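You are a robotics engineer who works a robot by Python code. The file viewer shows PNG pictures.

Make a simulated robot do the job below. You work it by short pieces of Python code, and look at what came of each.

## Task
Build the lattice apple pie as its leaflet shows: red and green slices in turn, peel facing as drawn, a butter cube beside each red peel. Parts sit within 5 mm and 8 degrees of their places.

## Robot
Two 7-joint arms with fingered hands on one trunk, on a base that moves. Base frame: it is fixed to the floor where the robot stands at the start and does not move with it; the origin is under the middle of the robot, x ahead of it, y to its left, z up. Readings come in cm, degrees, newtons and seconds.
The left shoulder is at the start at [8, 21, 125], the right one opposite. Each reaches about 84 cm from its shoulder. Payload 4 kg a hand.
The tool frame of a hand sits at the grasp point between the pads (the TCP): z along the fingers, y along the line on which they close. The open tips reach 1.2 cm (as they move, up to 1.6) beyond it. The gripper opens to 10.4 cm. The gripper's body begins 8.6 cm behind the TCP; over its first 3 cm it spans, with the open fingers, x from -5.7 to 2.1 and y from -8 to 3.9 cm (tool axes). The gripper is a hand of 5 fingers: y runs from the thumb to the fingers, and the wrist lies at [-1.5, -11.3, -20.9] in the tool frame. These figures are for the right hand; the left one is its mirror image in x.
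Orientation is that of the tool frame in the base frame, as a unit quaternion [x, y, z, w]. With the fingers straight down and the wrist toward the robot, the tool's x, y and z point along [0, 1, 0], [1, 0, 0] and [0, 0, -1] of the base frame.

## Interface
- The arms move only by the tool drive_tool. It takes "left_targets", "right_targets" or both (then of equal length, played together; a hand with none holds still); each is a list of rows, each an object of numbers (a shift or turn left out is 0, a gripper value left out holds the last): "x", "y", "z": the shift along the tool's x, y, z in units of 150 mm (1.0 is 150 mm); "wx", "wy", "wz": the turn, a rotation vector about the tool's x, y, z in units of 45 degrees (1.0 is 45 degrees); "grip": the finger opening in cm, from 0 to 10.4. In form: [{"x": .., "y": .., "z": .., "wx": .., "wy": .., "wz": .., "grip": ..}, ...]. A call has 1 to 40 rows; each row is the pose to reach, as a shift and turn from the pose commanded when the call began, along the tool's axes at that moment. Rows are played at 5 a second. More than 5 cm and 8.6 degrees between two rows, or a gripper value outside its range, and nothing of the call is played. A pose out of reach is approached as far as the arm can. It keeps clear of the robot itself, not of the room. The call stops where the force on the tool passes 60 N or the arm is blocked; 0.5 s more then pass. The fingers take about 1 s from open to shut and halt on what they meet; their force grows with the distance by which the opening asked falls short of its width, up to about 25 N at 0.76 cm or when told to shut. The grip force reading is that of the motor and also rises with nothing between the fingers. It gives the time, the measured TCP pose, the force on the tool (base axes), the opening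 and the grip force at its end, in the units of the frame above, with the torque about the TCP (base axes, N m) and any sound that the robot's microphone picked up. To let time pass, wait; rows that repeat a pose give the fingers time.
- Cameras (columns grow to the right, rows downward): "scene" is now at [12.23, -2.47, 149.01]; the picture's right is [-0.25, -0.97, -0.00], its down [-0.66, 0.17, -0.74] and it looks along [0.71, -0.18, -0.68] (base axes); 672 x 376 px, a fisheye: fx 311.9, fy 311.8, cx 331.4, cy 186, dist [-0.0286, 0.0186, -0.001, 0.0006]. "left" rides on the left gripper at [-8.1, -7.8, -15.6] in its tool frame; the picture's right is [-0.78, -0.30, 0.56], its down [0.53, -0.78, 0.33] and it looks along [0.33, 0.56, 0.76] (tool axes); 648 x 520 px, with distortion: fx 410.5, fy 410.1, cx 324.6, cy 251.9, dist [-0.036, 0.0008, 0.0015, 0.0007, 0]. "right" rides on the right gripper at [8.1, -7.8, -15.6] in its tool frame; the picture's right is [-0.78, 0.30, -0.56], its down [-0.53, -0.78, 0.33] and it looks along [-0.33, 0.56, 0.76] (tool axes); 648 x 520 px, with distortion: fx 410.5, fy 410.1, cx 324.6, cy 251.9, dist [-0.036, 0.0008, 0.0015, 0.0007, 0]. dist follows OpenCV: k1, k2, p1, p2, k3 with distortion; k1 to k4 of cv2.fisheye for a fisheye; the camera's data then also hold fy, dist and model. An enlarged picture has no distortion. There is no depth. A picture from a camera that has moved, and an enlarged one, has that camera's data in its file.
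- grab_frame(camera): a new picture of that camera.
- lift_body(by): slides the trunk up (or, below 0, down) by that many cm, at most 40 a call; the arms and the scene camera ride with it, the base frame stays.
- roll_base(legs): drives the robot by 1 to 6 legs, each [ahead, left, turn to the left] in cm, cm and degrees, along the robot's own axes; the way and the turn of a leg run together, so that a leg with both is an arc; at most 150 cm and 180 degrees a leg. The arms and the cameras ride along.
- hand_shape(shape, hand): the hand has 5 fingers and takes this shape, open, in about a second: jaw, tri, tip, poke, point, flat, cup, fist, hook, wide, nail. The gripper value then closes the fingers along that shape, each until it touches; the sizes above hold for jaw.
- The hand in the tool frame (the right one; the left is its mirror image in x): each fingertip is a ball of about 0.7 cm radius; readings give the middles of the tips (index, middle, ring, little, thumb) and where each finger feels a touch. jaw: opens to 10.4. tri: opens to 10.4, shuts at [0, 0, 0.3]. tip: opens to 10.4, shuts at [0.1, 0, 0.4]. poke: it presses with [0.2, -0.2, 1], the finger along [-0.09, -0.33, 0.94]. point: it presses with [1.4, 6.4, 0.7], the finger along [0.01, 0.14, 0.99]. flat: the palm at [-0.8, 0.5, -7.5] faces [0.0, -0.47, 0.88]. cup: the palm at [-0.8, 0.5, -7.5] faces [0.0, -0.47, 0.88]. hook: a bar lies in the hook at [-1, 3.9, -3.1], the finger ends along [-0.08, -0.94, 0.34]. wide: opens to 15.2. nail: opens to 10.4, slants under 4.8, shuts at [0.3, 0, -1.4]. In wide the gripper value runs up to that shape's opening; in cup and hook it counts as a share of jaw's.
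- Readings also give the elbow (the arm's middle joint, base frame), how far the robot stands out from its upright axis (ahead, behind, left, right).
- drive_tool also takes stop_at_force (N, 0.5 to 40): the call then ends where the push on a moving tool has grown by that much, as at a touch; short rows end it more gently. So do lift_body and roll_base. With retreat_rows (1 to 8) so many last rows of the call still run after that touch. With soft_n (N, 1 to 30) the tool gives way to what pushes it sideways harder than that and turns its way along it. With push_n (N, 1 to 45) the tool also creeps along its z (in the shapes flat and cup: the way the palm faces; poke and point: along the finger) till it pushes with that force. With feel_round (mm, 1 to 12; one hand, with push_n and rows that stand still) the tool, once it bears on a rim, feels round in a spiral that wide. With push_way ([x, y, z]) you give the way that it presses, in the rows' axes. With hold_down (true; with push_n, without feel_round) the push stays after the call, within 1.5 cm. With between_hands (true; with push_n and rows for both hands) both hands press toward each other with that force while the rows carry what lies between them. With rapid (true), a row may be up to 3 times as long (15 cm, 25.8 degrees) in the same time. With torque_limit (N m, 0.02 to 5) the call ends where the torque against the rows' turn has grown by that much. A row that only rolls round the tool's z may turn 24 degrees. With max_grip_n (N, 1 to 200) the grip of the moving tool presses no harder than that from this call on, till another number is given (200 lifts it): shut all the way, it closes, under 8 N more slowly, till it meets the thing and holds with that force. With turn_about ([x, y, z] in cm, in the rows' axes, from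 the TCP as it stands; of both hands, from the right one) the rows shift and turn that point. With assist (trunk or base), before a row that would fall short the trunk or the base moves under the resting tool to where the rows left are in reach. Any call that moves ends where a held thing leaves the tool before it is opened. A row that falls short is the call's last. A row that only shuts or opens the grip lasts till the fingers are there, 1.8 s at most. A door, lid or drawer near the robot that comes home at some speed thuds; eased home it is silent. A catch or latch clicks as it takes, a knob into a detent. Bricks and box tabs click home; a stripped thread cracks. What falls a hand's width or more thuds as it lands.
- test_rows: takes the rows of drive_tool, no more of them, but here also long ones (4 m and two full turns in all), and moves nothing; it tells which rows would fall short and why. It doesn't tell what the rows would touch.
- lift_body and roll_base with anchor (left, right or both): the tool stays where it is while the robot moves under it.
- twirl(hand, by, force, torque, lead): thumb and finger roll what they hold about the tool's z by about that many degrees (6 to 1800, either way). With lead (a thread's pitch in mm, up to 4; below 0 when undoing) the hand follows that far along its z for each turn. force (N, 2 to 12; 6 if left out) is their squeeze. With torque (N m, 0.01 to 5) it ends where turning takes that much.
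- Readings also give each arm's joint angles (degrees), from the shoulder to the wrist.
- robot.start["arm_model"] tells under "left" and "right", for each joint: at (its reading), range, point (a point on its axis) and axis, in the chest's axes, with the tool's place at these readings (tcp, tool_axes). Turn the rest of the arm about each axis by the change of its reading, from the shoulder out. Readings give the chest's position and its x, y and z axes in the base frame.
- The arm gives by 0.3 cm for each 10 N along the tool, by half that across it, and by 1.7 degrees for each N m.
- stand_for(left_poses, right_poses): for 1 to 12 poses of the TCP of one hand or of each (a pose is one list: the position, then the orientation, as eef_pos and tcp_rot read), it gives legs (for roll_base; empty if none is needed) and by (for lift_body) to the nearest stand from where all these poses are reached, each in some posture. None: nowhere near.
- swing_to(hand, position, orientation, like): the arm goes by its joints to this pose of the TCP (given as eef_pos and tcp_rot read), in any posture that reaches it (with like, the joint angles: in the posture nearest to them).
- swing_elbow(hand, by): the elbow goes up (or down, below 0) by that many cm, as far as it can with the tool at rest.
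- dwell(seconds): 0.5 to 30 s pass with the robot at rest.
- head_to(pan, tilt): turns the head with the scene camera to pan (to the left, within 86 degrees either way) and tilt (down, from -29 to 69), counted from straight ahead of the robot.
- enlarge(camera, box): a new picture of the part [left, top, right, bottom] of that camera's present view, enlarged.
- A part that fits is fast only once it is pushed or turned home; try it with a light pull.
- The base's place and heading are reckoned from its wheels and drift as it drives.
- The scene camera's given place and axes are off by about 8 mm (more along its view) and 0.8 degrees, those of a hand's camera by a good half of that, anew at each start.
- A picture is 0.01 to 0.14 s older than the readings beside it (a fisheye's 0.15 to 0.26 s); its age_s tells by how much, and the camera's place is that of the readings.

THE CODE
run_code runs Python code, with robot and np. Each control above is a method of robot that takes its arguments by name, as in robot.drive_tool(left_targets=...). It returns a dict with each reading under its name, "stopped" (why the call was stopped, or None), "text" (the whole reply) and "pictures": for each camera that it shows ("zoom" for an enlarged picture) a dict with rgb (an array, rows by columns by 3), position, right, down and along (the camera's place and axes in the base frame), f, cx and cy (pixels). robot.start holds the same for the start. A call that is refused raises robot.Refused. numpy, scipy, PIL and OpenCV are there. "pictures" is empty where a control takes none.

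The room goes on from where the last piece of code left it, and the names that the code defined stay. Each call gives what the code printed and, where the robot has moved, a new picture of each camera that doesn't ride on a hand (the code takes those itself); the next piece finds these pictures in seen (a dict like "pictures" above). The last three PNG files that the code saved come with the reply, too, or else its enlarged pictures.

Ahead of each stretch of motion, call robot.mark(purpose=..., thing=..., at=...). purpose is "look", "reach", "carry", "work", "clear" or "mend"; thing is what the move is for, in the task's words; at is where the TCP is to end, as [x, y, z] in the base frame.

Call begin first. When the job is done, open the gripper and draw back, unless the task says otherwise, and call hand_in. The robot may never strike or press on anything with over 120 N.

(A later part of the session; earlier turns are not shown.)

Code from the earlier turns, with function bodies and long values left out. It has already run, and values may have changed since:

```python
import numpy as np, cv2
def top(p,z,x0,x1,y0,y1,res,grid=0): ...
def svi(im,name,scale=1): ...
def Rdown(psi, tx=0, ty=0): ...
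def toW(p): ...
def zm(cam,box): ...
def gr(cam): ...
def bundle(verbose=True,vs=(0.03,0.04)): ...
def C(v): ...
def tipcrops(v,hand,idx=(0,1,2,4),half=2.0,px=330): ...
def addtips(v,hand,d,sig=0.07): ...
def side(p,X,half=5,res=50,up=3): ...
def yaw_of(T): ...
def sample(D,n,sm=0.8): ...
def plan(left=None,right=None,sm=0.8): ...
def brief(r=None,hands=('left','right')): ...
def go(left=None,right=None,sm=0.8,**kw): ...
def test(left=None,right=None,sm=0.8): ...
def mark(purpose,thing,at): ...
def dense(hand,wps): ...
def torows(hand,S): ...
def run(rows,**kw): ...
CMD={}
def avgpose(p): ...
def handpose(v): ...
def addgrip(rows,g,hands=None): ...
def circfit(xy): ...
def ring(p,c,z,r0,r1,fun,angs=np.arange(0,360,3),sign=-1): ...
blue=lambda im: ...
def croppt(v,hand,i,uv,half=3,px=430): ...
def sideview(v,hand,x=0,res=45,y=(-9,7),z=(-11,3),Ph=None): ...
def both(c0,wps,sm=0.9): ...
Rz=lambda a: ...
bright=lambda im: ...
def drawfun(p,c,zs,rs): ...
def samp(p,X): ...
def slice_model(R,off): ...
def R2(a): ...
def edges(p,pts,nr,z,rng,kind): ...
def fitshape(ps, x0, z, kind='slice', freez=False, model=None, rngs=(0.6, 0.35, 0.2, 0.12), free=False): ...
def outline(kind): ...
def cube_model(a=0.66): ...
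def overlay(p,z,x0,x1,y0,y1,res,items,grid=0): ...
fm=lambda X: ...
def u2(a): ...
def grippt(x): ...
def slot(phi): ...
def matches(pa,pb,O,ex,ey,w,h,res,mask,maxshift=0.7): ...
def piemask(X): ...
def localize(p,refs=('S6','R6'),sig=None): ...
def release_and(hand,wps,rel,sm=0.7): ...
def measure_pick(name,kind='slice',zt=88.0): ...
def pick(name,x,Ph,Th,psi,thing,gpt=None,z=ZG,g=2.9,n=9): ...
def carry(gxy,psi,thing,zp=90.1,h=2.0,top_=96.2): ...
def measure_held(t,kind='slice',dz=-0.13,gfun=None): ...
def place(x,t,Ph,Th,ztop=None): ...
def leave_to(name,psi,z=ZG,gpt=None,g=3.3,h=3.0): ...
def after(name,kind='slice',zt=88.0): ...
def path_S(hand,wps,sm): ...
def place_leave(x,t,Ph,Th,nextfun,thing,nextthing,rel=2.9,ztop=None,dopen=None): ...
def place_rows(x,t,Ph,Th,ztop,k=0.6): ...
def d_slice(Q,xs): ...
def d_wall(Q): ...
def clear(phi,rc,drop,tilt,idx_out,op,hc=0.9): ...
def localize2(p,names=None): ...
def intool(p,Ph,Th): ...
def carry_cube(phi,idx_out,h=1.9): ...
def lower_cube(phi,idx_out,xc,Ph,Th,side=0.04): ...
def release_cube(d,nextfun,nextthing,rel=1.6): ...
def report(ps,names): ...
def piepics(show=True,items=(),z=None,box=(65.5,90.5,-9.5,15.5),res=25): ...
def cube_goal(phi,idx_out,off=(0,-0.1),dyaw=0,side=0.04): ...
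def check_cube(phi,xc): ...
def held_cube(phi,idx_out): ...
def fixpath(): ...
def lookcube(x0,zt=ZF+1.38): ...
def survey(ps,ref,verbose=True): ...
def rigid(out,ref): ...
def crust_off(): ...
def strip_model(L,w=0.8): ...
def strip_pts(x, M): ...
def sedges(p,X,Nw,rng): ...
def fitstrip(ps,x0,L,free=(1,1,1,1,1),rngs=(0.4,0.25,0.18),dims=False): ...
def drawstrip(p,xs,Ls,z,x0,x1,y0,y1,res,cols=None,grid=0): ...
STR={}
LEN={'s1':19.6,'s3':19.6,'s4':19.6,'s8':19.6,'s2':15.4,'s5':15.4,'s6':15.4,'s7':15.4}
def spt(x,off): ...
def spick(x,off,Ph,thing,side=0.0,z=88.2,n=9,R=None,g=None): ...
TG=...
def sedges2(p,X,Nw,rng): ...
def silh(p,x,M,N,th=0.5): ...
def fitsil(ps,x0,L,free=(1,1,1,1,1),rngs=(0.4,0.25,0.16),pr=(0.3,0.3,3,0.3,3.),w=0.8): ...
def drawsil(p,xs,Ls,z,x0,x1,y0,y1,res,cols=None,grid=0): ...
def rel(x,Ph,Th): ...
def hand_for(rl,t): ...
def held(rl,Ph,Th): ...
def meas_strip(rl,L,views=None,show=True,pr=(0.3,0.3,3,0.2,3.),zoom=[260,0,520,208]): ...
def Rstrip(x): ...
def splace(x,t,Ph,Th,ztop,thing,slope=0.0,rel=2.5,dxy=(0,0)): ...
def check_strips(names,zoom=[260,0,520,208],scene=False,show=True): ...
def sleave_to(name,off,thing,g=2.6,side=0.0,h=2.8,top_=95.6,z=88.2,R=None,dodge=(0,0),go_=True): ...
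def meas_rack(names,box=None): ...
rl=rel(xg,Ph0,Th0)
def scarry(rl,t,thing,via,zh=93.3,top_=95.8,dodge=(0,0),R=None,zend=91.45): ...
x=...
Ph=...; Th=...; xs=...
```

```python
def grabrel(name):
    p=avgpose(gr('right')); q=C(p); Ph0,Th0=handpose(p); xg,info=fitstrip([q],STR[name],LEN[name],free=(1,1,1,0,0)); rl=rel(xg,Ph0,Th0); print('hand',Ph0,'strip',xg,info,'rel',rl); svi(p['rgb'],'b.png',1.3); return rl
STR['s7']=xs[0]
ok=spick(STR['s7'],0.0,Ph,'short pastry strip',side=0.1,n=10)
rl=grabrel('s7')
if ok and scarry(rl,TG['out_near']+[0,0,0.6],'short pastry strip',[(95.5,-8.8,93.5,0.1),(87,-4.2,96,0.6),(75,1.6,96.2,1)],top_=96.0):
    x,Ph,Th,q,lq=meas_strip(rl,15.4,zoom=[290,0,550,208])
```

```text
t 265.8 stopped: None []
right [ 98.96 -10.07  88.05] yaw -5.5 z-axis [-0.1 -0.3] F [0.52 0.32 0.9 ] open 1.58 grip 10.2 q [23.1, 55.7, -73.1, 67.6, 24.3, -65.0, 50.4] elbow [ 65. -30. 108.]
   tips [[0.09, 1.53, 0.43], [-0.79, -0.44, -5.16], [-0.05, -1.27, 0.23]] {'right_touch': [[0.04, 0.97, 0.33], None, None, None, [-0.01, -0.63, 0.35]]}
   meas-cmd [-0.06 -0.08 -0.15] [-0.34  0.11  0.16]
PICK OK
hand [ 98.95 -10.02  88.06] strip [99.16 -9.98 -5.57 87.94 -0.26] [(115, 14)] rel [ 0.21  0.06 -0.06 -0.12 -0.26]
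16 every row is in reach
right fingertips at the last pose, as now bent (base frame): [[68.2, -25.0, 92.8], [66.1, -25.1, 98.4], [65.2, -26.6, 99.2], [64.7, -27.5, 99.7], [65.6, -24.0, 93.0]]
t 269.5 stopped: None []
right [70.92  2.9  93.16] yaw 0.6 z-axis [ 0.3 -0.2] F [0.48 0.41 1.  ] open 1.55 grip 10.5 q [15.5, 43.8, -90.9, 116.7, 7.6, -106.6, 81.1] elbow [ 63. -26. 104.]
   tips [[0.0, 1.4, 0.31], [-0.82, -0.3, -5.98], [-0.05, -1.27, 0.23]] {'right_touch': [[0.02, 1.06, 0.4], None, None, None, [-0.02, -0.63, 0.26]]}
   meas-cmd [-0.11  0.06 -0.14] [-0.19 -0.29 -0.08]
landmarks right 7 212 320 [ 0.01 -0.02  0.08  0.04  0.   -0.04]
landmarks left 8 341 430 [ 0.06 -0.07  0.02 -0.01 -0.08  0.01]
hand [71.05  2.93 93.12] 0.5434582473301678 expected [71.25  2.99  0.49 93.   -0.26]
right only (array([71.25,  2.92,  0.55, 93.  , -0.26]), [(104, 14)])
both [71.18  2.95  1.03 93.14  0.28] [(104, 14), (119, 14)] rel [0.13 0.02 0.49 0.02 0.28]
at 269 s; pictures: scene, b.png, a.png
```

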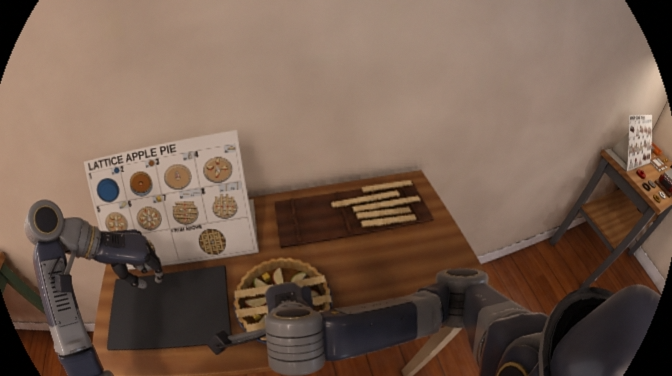

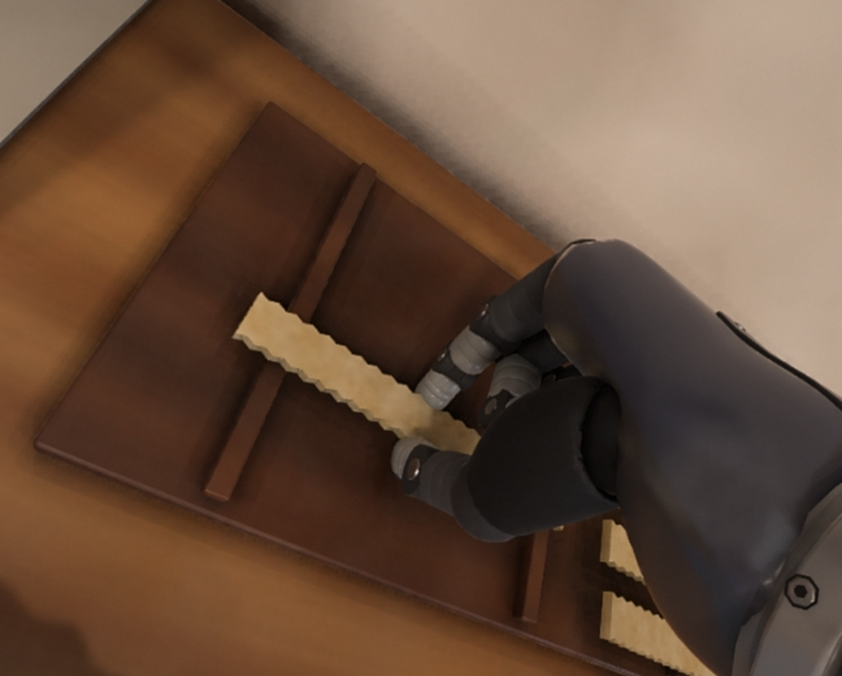

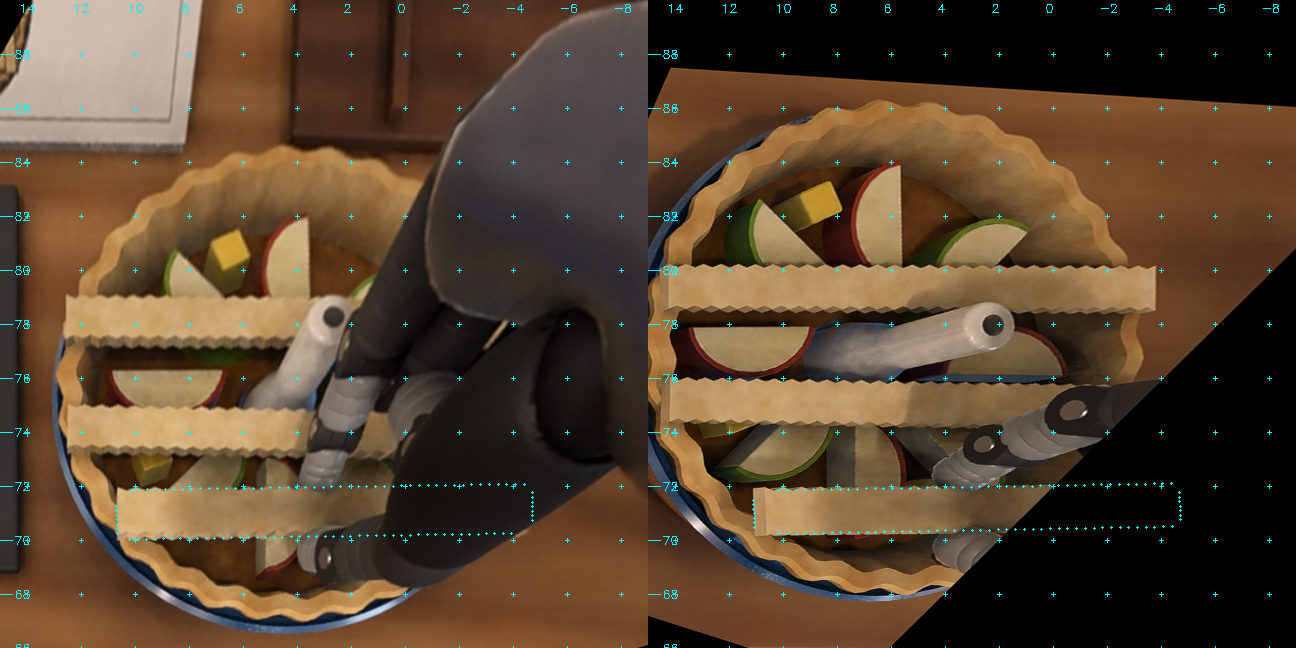

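```python
x[2]=0.85; x[3]=93.08
splace(x,TG['out_near']+[0,0,0.2],Ph,Th,91.38,'short pastry strip',slope=0.0,rel=2.25,dxy=(0.02,0.0))
xs,ps=check_strips(['in_near','in_far','out_near'],zoom=[290,0,550,208])
la=avgpose(zm('left',[400,0,520,96])); svi(la['rgb'],'b.png',1.3)
```

```text
hand to [71.12  2.88 91.42]
t 271.5 stopped: None []
right [71.13  2.85 91.52] yaw 0.1 z-axis [ 0.1 -0.1] F [1.26 0.63 0.1 ] open 2.15 grip 0.1 q [17.6, 43.1, -94.3, 115.0, 6.4, -103.7, 82.5] elbow [ 62. -27. 103.]
   tips [[-0.06, 1.75, 0.43], [-0.77, -0.34, -5.41], [-0.04, -1.82, 0.37]] {'right_touch': [None, None, None, None, [0.3, -2.28, 0.87]]}
   meas-cmd [ 0.   -0.03  0.1 ] [ 0.22 -0.09  0.06]
landmarks right 6 237 316 [-0.01 -0.03 -0.03  0.02  0.01 -0.04]
landmarks left 8 344 443 [ 0.05 -0.07 -0.01 -0.01 -0.11  0.03]
in_near error [ 0.1   0.22 -0.28] z,slope [91.09  1.25] [(127, 14), (169, 14)]
in_far error [-0.09  0.08 -0.47] z,slope [91.17 -0.47] [(106, 14), (228, 28)]
out_near error [ 0.05 -0.04  0.04] z,slope [91.29 -1.66] [(119, 14), (150, 14)]
at 271 s; pictures: scene, a.png, b.png
```

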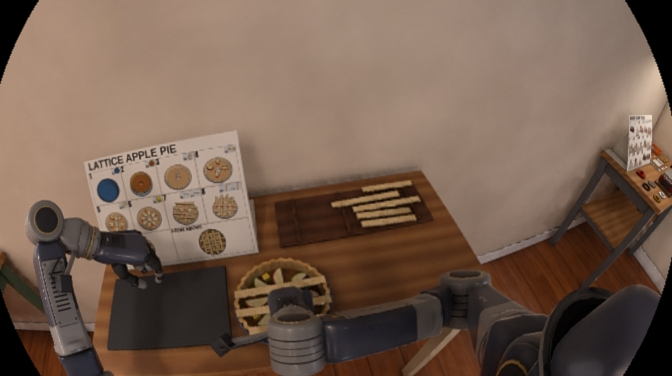

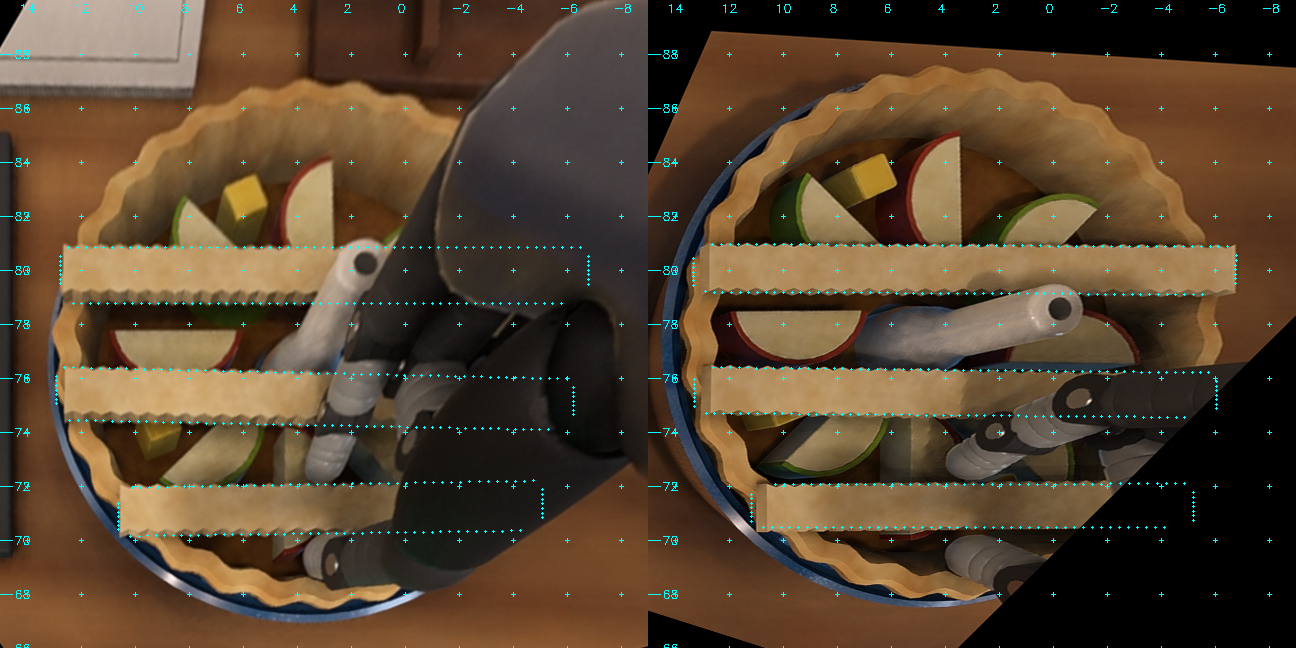

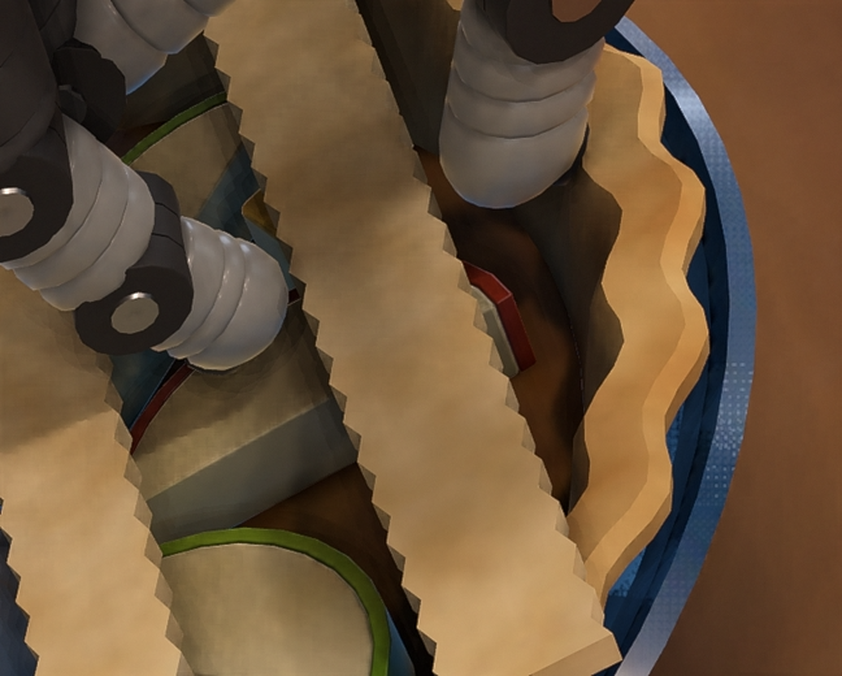

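```python
if sleave_to('s2',0.0,'short pastry strip',g=2.3,side=0.28,dodge=np.array([0.1,-0.6]),top_=96.0):
    xs,Ph,Th=meas_rack(['s2','s3'])
    sc=C(zm('scene',[340,170,440,255])); 
    for k in ('s2','s3'): print(k,fitstrip([sc],STR[k],LEN[k],free=(1,1,1,0,0)))
    _,ps=check_strips(['in_near','in_far','out_near'],scene=True)
```

```text
20 every row is in reach
right fingertips at the last pose, as now bent (base frame): [[88.6, -71.9, 90.9], [86.3, -71.7, 96.7], [85.3, -73.1, 97.4], [84.7, -74.2, 98.0], [85.3, -70.4, 91.0]]
t 276.2 stopped: None []
right [107.47 -32.56  91.29] yaw -1.7 z-axis [0.2 0. ] F [ 0.34 -0.29 -0.1 ] open 2.07 grip 0.1 q [31.7, 68.6, -64.4, 35.3, 56.2, -48.9, 1.7] elbow [ 66. -35. 113.]
   tips [[-0.06, 1.75, 0.43], [-0.93, -0.41, -4.71], [0.11, -1.91, 0.3]] {}
   meas-cmd [-0.09 -0.13  0.29] [ 0.03 -0.16  0.35]
hand [107.51 -32.56  91.25] -1.7354495706861002
s2 [107.28 -32.4   -2.11  87.98   0.26] was [107.28 -32.43  -2.09  87.98   0.26] [(116, 14)]
s3 [103.79 -24.47  -0.1   87.98  -0.  ] was [103.79 -24.48  -0.15  87.98  -0.  ] [(178, 14)]
s2 (array([107.31, -32.5 ,  -2.12,  87.98,   0.26]), [(177, 28)])
s3 (array([103.81, -24.54,  -0.16,  87.98,  -0.  ]), [(210, 14)])
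landmarks scene 8 357 433 [-0.06  0.01  0.02  0.03 -0.01 -0.02]
landmarks left 8 358 438 [ 0.07  0.01 -0.04 -0.02 -0.09  0.02]
in_near error [ 0.05 -0.   -1.24] z,slope [91.16 -0.36] [(234, 28), (230, 14)]
in_far error [-0.08  0.07 -0.56] z,slope [91.14 -0.52] [(223, 28), (229, 28)]
out_near error [0.04 0.03 0.04] z,slope [91.26 -1.19] [(184, 28), (153, 14)]
at 276 s; pictures: scene, b.png, a.png
```

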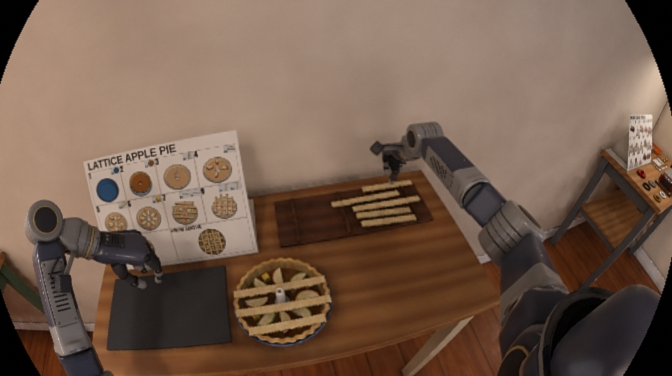

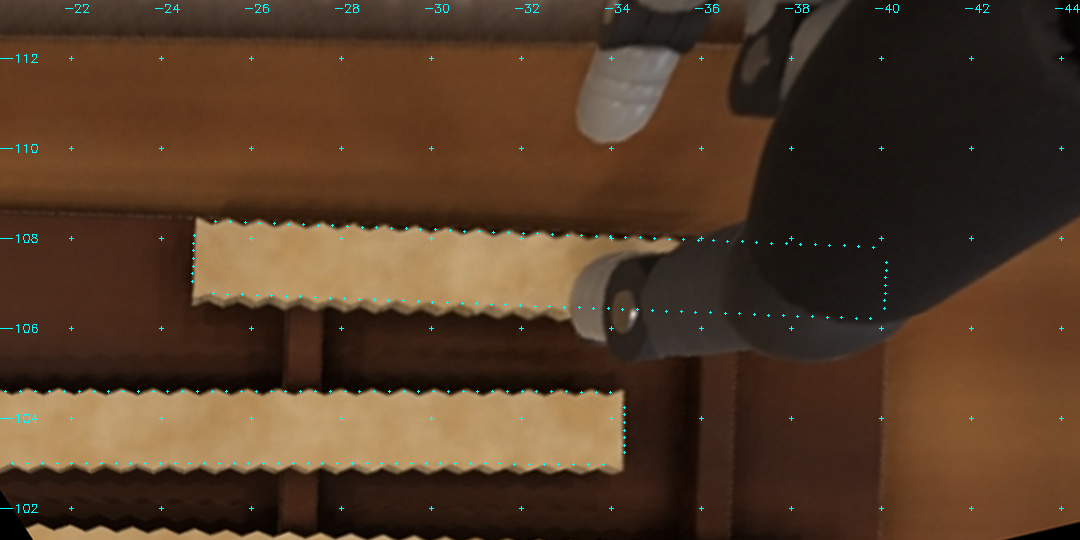

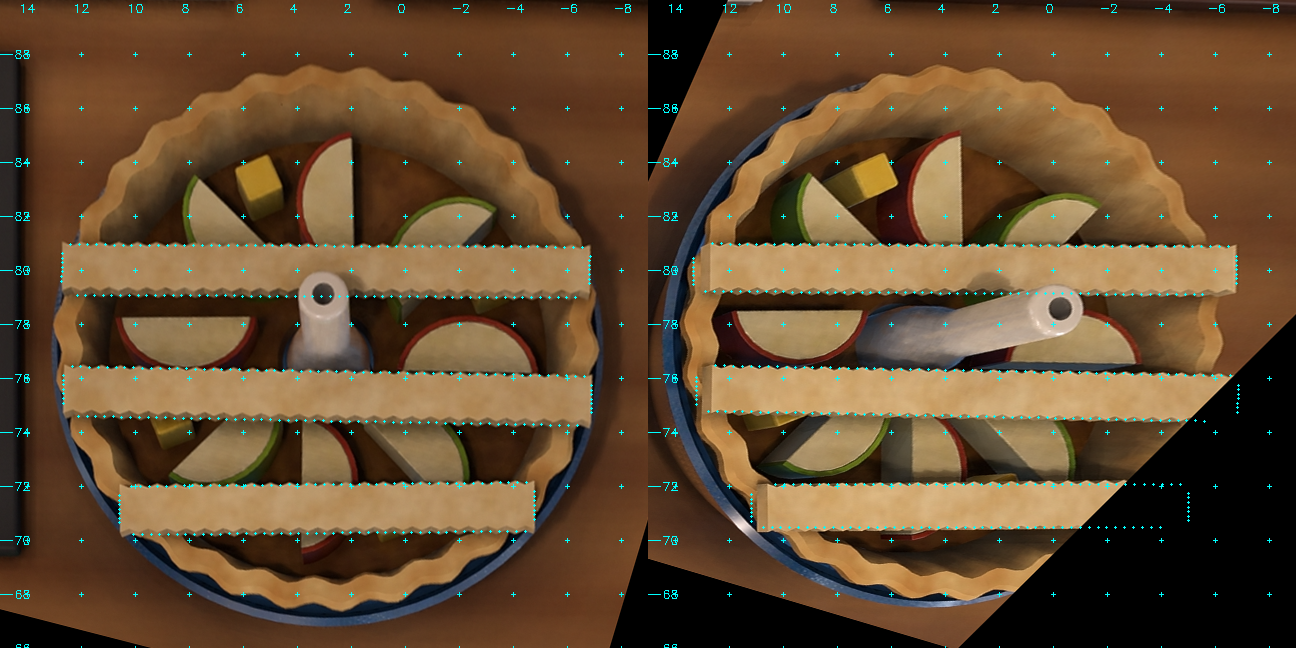

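```python
STR['s2']=xs[0]
ok=spick(STR['s2'],0.0,Ph,'short pastry strip',side=0.23,n=10,z=88.2)
rl=grabrel('s2')
if ok and scarry(rl,TG['out_far']+[0,0,0.5],'short pastry strip',[(105,-29.5,93.0,0.1),(94,-10,95.0,0.6),(86.5,0.5,95.0,1)],top_=94.7):
    x,Ph,Th,q,lq=meas_strip(rl,15.4,zoom=[260,0,520,208])
```

```text
t 278.6 stopped: None []
right [107.57 -32.5   88.37] yaw -2.4 z-axis [ 0.1 -0.1] F [ 0.17 -0.15  0.4 ] open 1.4 grip 10.1 q [29.7, 66.5, -63.8, 31.1, 55.8, -45.2, 0.4] elbow [ 66. -34. 112.]
   tips [[0.05, 1.41, 0.41], [-0.76, -0.26, -5.02], [-0.01, -1.42, 0.31]] {'right_touch': [[0.01, 0.86, 0.36], None, None, None, [-0.04, -0.79, 0.29]]}
   meas-cmd [ 0.07 -0.08  0.17] [-0.07 -0.09 -0.29]
PICK OK
hand [107.54 -32.47  88.38] strip [107.71 -32.45  -1.22  87.98   0.26] [(117, 14)] rel [ 0.16  0.03  1.15 -0.4   0.26]
18 every row is in reach
right fingertips at the last pose, as now bent (base frame): [[80.4, -30.1, 92.8], [78.5, -30.2, 98.3], [77.5, -31.5, 99.2], [77.0, -32.6, 99.8], [77.8, -29.0, 92.9]]
t 283.3 stopped: None []
right [84.45  2.83 93.29] yaw -0.5 z-axis [ 0.2 -0.4] F [ 0.18  0.08 -0.6 ] open 1.16 grip 10.1 q [14.8, 55.7, -81.3, 95.4, 20.2, -89.4, 71.9] elbow [ 66. -27. 108.]
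   tips [[0.05, 1.41, 0.41], [-0.83, -0.22, -5.86], [0.06, -1.27, 0.27]] {'right_touch': [[0.02, 0.99, 0.38], None, None, None, [0.04, -0.78, 0.34]]}
   meas-cmd [ 0.13 -0.04 -0.01] [-0.38 -0.16  0.15]
landmarks right 5 264 310 [-0.1   0.04 -0.12 -0.02  0.04  0.08]
landmarks left 8 342 427 [ 0.03  0.    0.01 -0.   -0.09  0.03]
hand [84.34  2.95 93.27] -0.4591378324582863 expected [84.51  2.98  0.69 92.87  0.26]
right only (array([84.47,  2.95,  0.64, 92.87,  0.26]), [(107, 14)])
both [84.36  2.97  0.45 93.08  0.05] [(105, 14), (135, 14)] rel [ 0.02  0.02  0.91 -0.18  0.05]
at 283 s; pictures: scene, b.png, a.png
```

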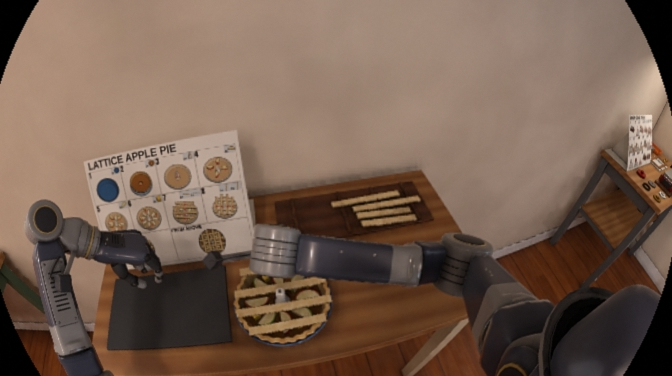

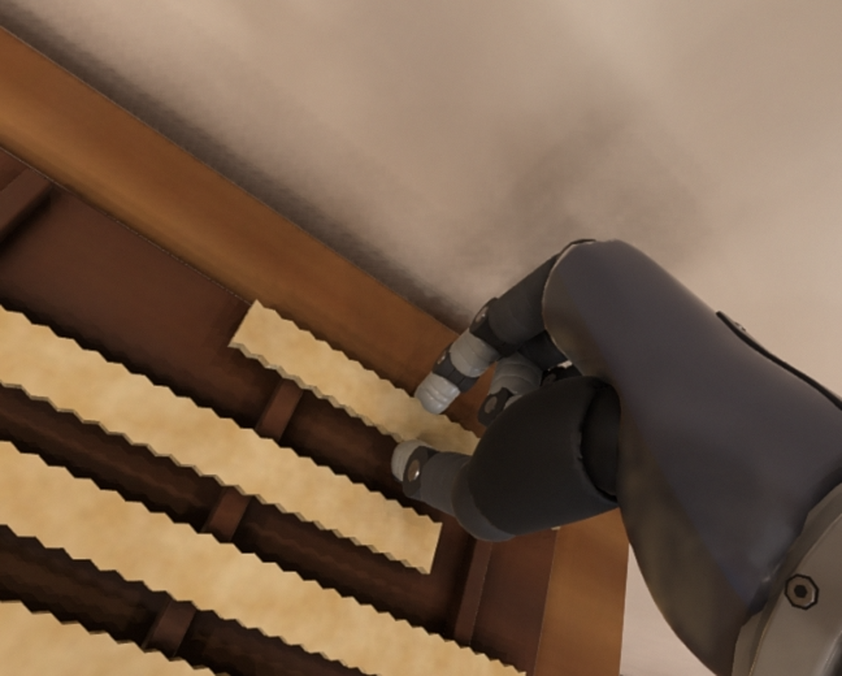

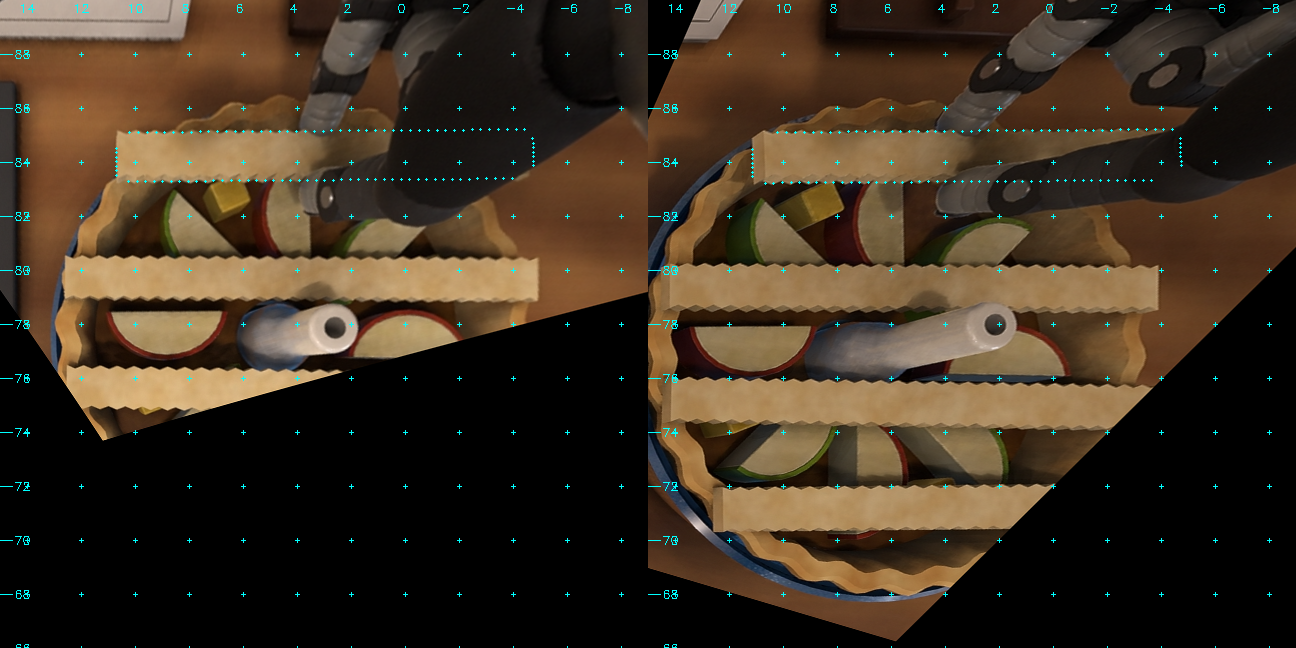

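```python
x[0]=84.39; x[3]=93.03
splace(x,TG['out_far']+[0,0,0.4],Ph,Th,91.3,'short pastry strip',slope=0.0,rel=2.25,dxy=(0.0,0.0))
xs,ps=check_strips(['in_far','out_far'])
la=avgpose(zm('left',[290,0,410,96])); svi(la['rgb'],'b.png',1.3)
```

```text
hand to [84.44  2.88 91.54]
t 285.6 stopped: None []
right [84.44  2.85 91.52] yaw -0.5 z-axis [ 0.2 -0.4] F [-0.58  0.09 -0.2 ] open 2.11 grip 0.0 q [15.3, 53.8, -82.8, 94.0, 18.3, -87.1, 72.2] elbow [ 66. -27. 107.]
   tips [[0.02, 1.88, 0.42], [-0.79, -0.47, -5.09], [0.02, -1.88, 0.32]] {}
   meas-cmd [-0.   -0.03 -0.02] [-0.33 -0.16  0.2 ]
landmarks right 5 221 270 [-0.01 -0.01 -0.08 -0.02  0.01  0.06]
landmarks left 8 284 385 [ 0.04  0.   -0.02 -0.   -0.06  0.03]
in_far error [-0.11  0.1  -0.48] z,slope [91.17 -0.62] [(234, 28), (228, 28)]
out_far error [ 0.11 -0.05  0.72] z,slope [91.06  1.43] [(123, 14), (163, 18)]
at 286 s; pictures: scene, a.png, b.png
```

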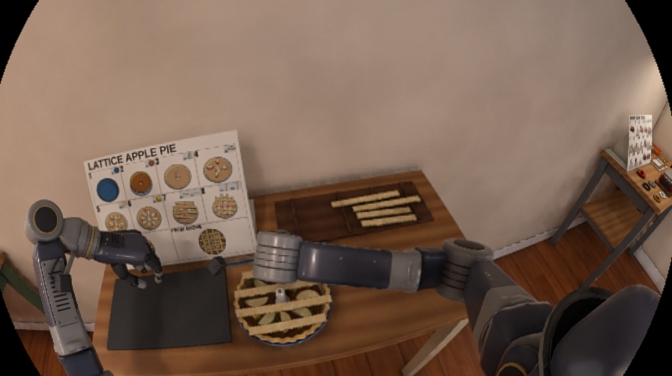

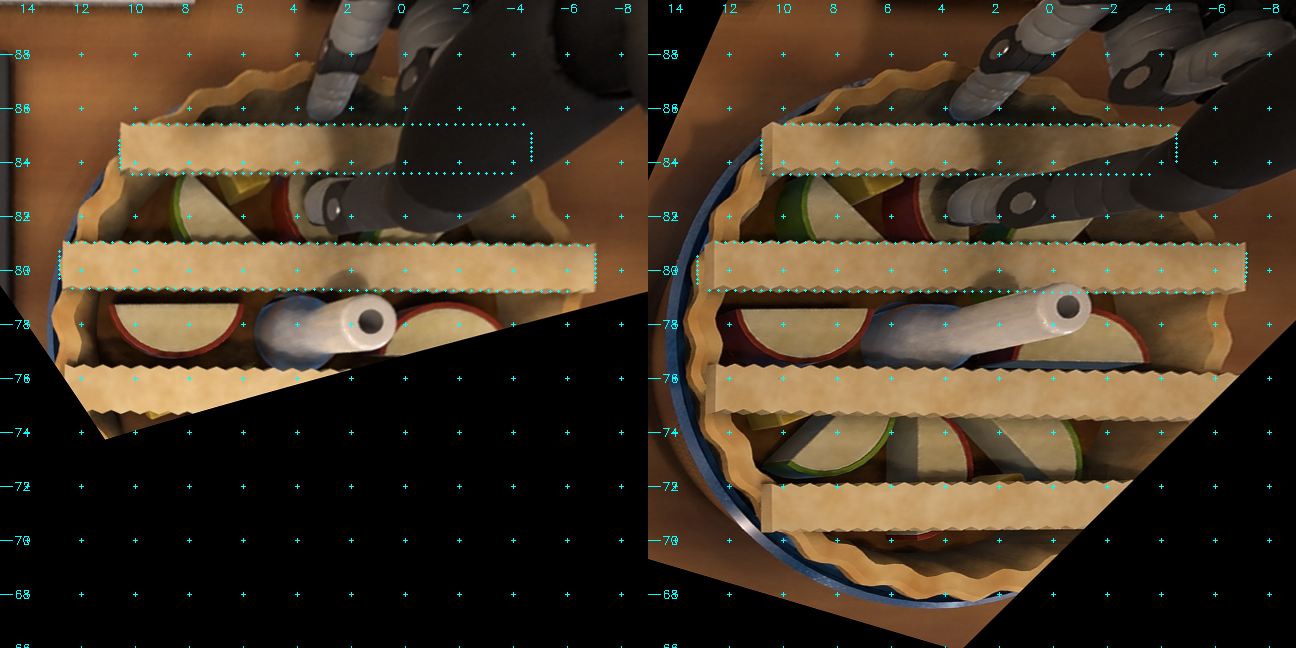

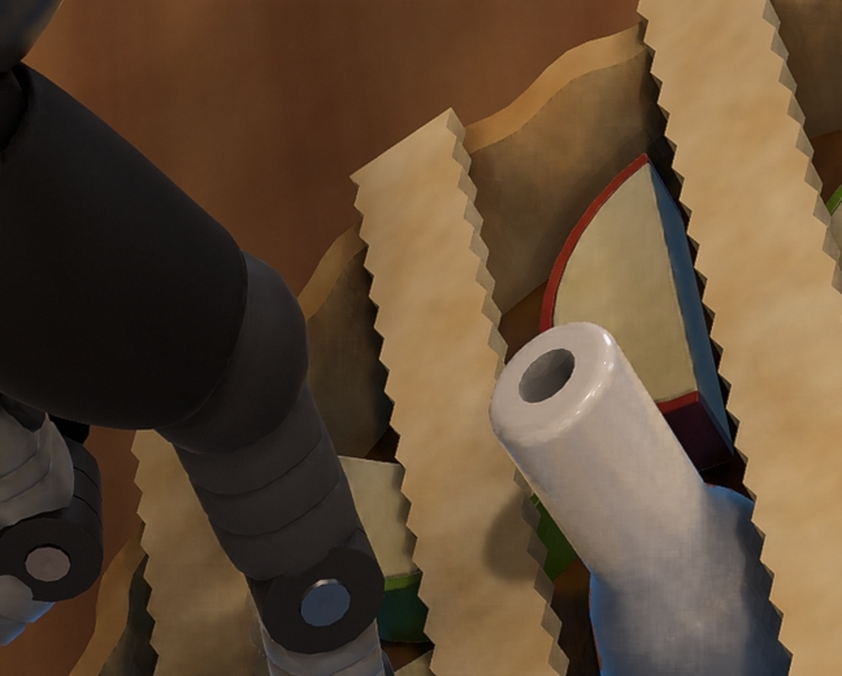

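```python
if sleave_to('s4',-4.5,'long pastry strip',g=2.25,side=0.15,dodge=np.array([0.1,-0.8]),top_=94.8):
    xs,Ph,Th=meas_rack(['s4','s3','s5','s6'])
    sc=C(zm('scene',[340,170,440,255])); 
    for k in ('s4','s3','s5','s6'): print(k,fitstrip([sc],STR[k],LEN[k],free=(1,1,1,0,0)))
    xs1,ps=check_strips(['in_near','in_far','out_near','out_far'],scene=True)
```

```text
16 every row is in reach
right fingertips at the last pose, as now bent (base frame): [[81.6, -70.8, 90.7], [79.1, -70.5, 96.2], [78.2, -72.0, 97.0], [77.6, -73.0, 97.6], [78.1, -69.2, 90.8]]
t 289.8 stopped: None []
right [100.65 -34.3   91.27] yaw -1.5 z-axis [-0.1 -0.1] F [ 0.08 -0.18 -0.6 ] open 2.11 grip 0.0 q [48.5, 63.9, -72.9, 58.9, 53.2, -53.2, 9.6] elbow [ 59. -40. 111.]
   tips [[0.02, 1.88, 0.42], [-0.89, -0.41, -4.65], [0.02, -1.88, 0.32]] {}
   meas-cmd [ 0.12 -0.2   0.27] [-0.09  0.07  0.27]
hand [100.64 -34.33  91.26] -1.5306145532011104
s4 [100.57 -29.59  -1.79  87.96   0.24] was [100.52 -29.6   -1.76  87.96   0.24] [(199, 14)]
s3 [103.85 -24.53  -0.21  87.98  -0.  ] was [103.79 -24.48  -0.15  87.98  -0.  ] [(216, 14)]
s5 [ 97.64 -27.6   -1.69  87.94   5.12] was [ 97.61 -27.57  -1.72  87.94   5.12] [(178, 14)]
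s6 [ 94.65 -27.99  -2.32  87.88   4.92] was [ 94.7  -27.96  -2.    87.88   4.92] [(158, 14)]
s4 (array([100.52, -29.68,  -1.77,  87.96,   0.24]), [(222, 28)])
s3 (array([103.8 , -24.54,  -0.15,  87.98,  -0.  ]), [(210, 14)])
s5 (array([ 97.61, -27.62,  -1.74,  87.94,   5.12]), [(184, 28)])
s6 (array([ 94.69, -28.01,  -1.9 ,  87.88,   4.92]), [(184, 28)])
landmarks scene 8 352 426 [-0.06 -0.    0.01  0.02  0.   -0.  ]
landmarks left 8 322 403 [ 0.02  0.04 -0.07 -0.01 -0.07  0.05]
in_near error [ 0.06 -0.   -1.24] z,slope [91.16 -0.43] [(234, 28), (230, 14)]
in_far error [-0.08  0.07 -0.57] z,slope [91.14 -0.57] [(224, 28), (228, 28)]
out_near error [0.04 0.03 0.01] z,slope [91.27 -1.32] [(184, 28), (153, 14)]
out_far error [-0.02 -0.01 -0.25] z,slope [91.26  0.23] [(184, 28), (184, 28)]
at 290 s; pictures: scene, b.png, a.png
```

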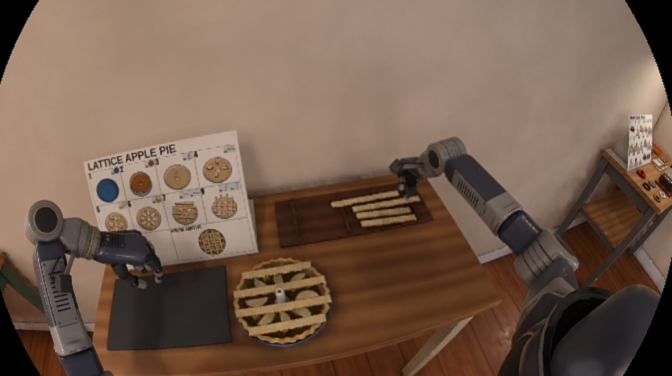

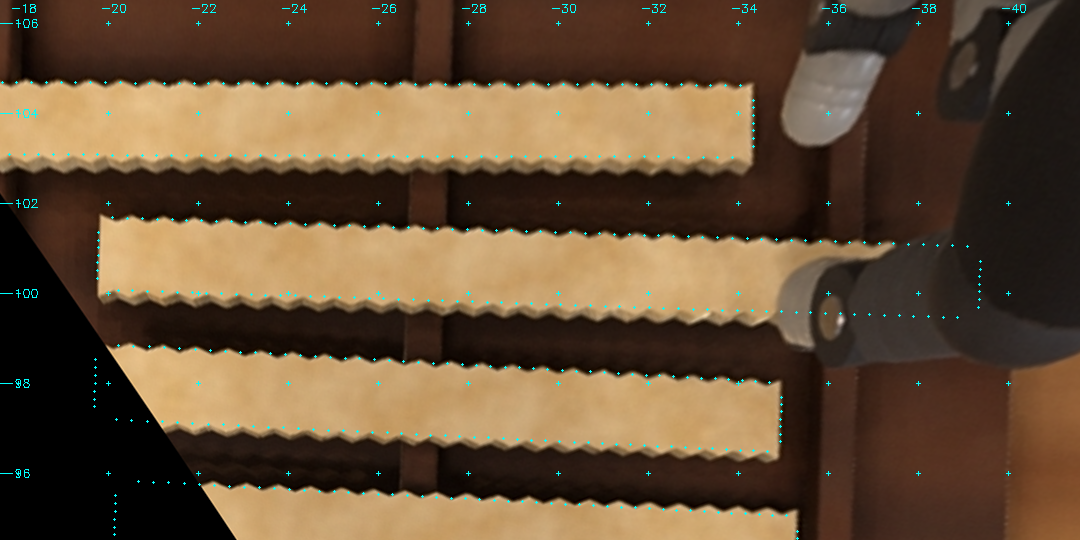

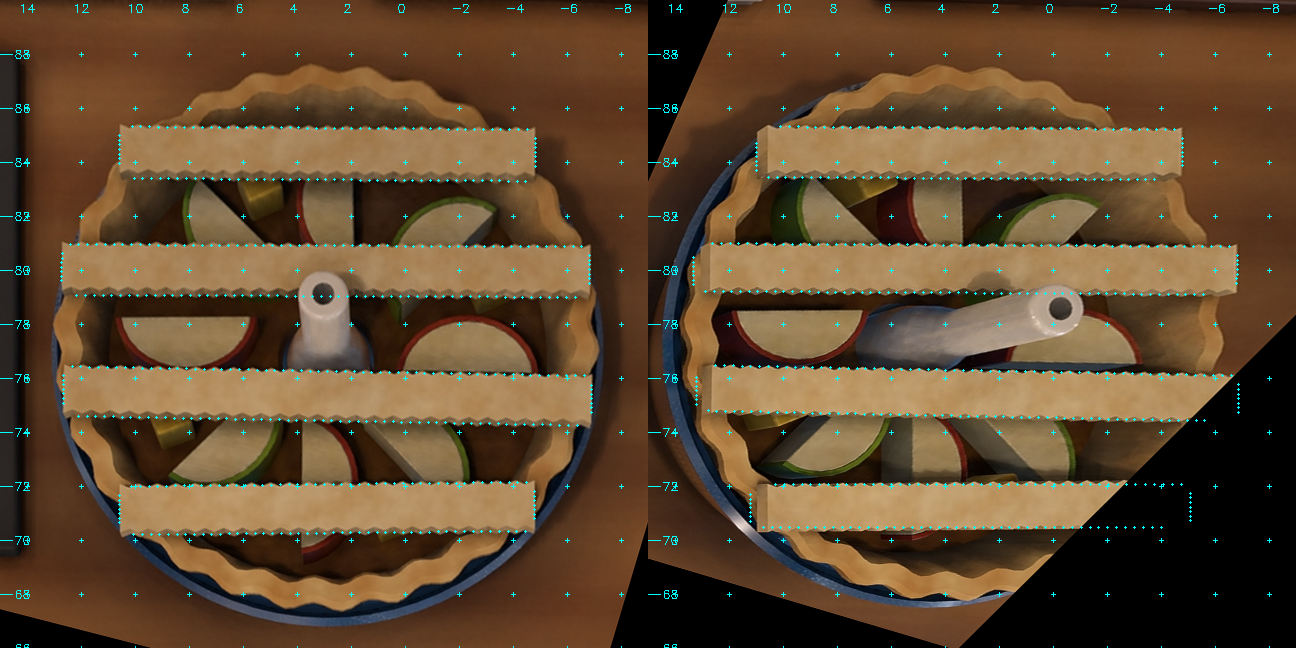

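```python
def spick(x,off,Ph,thing,side=0.0,z=88.2,n=9,R=None,g=None,zc=None):
    zc=0.6*Ph[2]+0.4*CMD['right'][0][2] if zc is None else zc
    CMD['right']=(np.r_[Ph[:2],zc],CMD['right'][1]); gp=np.r_[spt(x,off)+side*u2(x[2]),z]
    R=Rdown(x[2]) if R is None else R
    mark('reach',thing,gp)
    rows=plan(right=[dict(p=gp+[0,0,1.7],R=R,v=0.9),dict(p=gp,v=1.0)],sm=0.6)
    if g is not None:
        for rw in rows['right_targets']: rw['grip']=g
    r=run(addgrip(rows,0.0),max_grip_n=n); t_=r.get('right_touch') or [None]*5
    ok=r['right_gripper_force']>0.5*n and t_[0] is not None and t_[4] is not None
    print('PICK OK' if ok else 'CHECK PICK'); return ok
STR['s4']=xs[0]
ok=spick(STR['s4'],-4.45,Ph,'long pastry strip',side=0.04,n=14,z=88.13,g=1.9)
rl=grabrel('s4'); p0=avgpose(gr('right'))
for k in ('s3','s5','s6'): print(k,fitstrip([C(p0)],STR[k],LEN[k],free=(1,1,1,0,0)))
```

```text
t 292.4 stopped: None []
right [100.43 -33.86  88.03] yaw -1.5 z-axis [-0.1 -0.1] F [ 0.43 -0.25  0.6 ] open 0.94 grip 13.7 q [47.9, 60.7, -73.6, 57.1, 51.0, -49.9, 9.4] elbow [ 59. -40. 110.]
   tips [[0.29, 1.39, 0.41], [-0.92, -0.29, -5.18], [0.11, -1.4, 0.3]] {'right_touch': [[0.19, 0.89, 0.5], None, None, None, [0.01, -0.87, 0.24]]}
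   meas-cmd [-0.04  0.17 -0.1 ] [-0.09  0.07  0.3 ]
PICK OK
hand [100.38 -33.87  88.02] strip [100.18 -29.64   3.31  87.96   0.24] [(186, 14)] rel [-0.32  4.22  4.86 -0.05  0.24]
s3 (array([103.74, -24.48,   1.36,  87.98,  -0.  ]), [(213, 0)])
s5 (array([ 97.15, -27.8 ,  -2.72,  87.94,   5.12]), [(177, 18)])
s6 (array([ 94.6 , -27.98,  -2.27,  87.88,   4.92]), [(163, 14)])
at 293 s; pictures: scene, b.png
```

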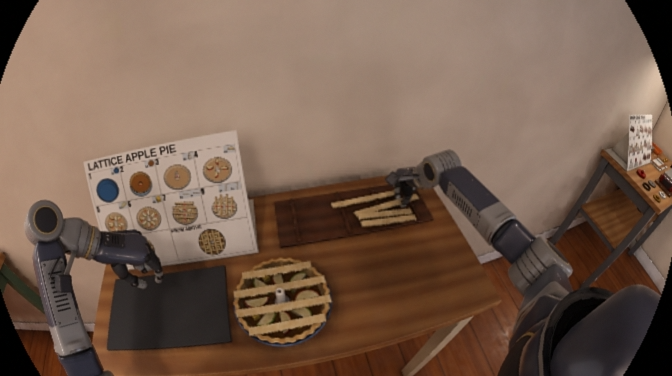

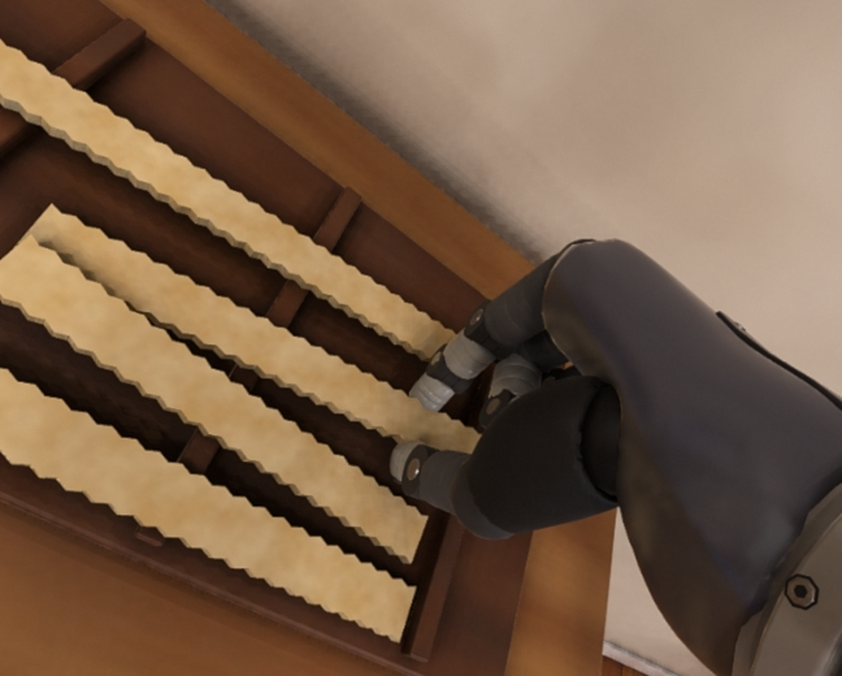

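```python
s_=zm('scene',[345,180,425,235]); sc=C(s_); ra=avgpose(zm('right',[0,120,200,280])); 
svi(top(sc,87.96,91,107,-42,-13,40,grid=2),'a.png'); svi(ra['rgb'],'b.png',1.5); svi(top(C(p0),87.96,91,107,-42,-13,40,grid=2),'c.png')
```

```text
at 293 s; pictures: a.png, b.png, c.png
```

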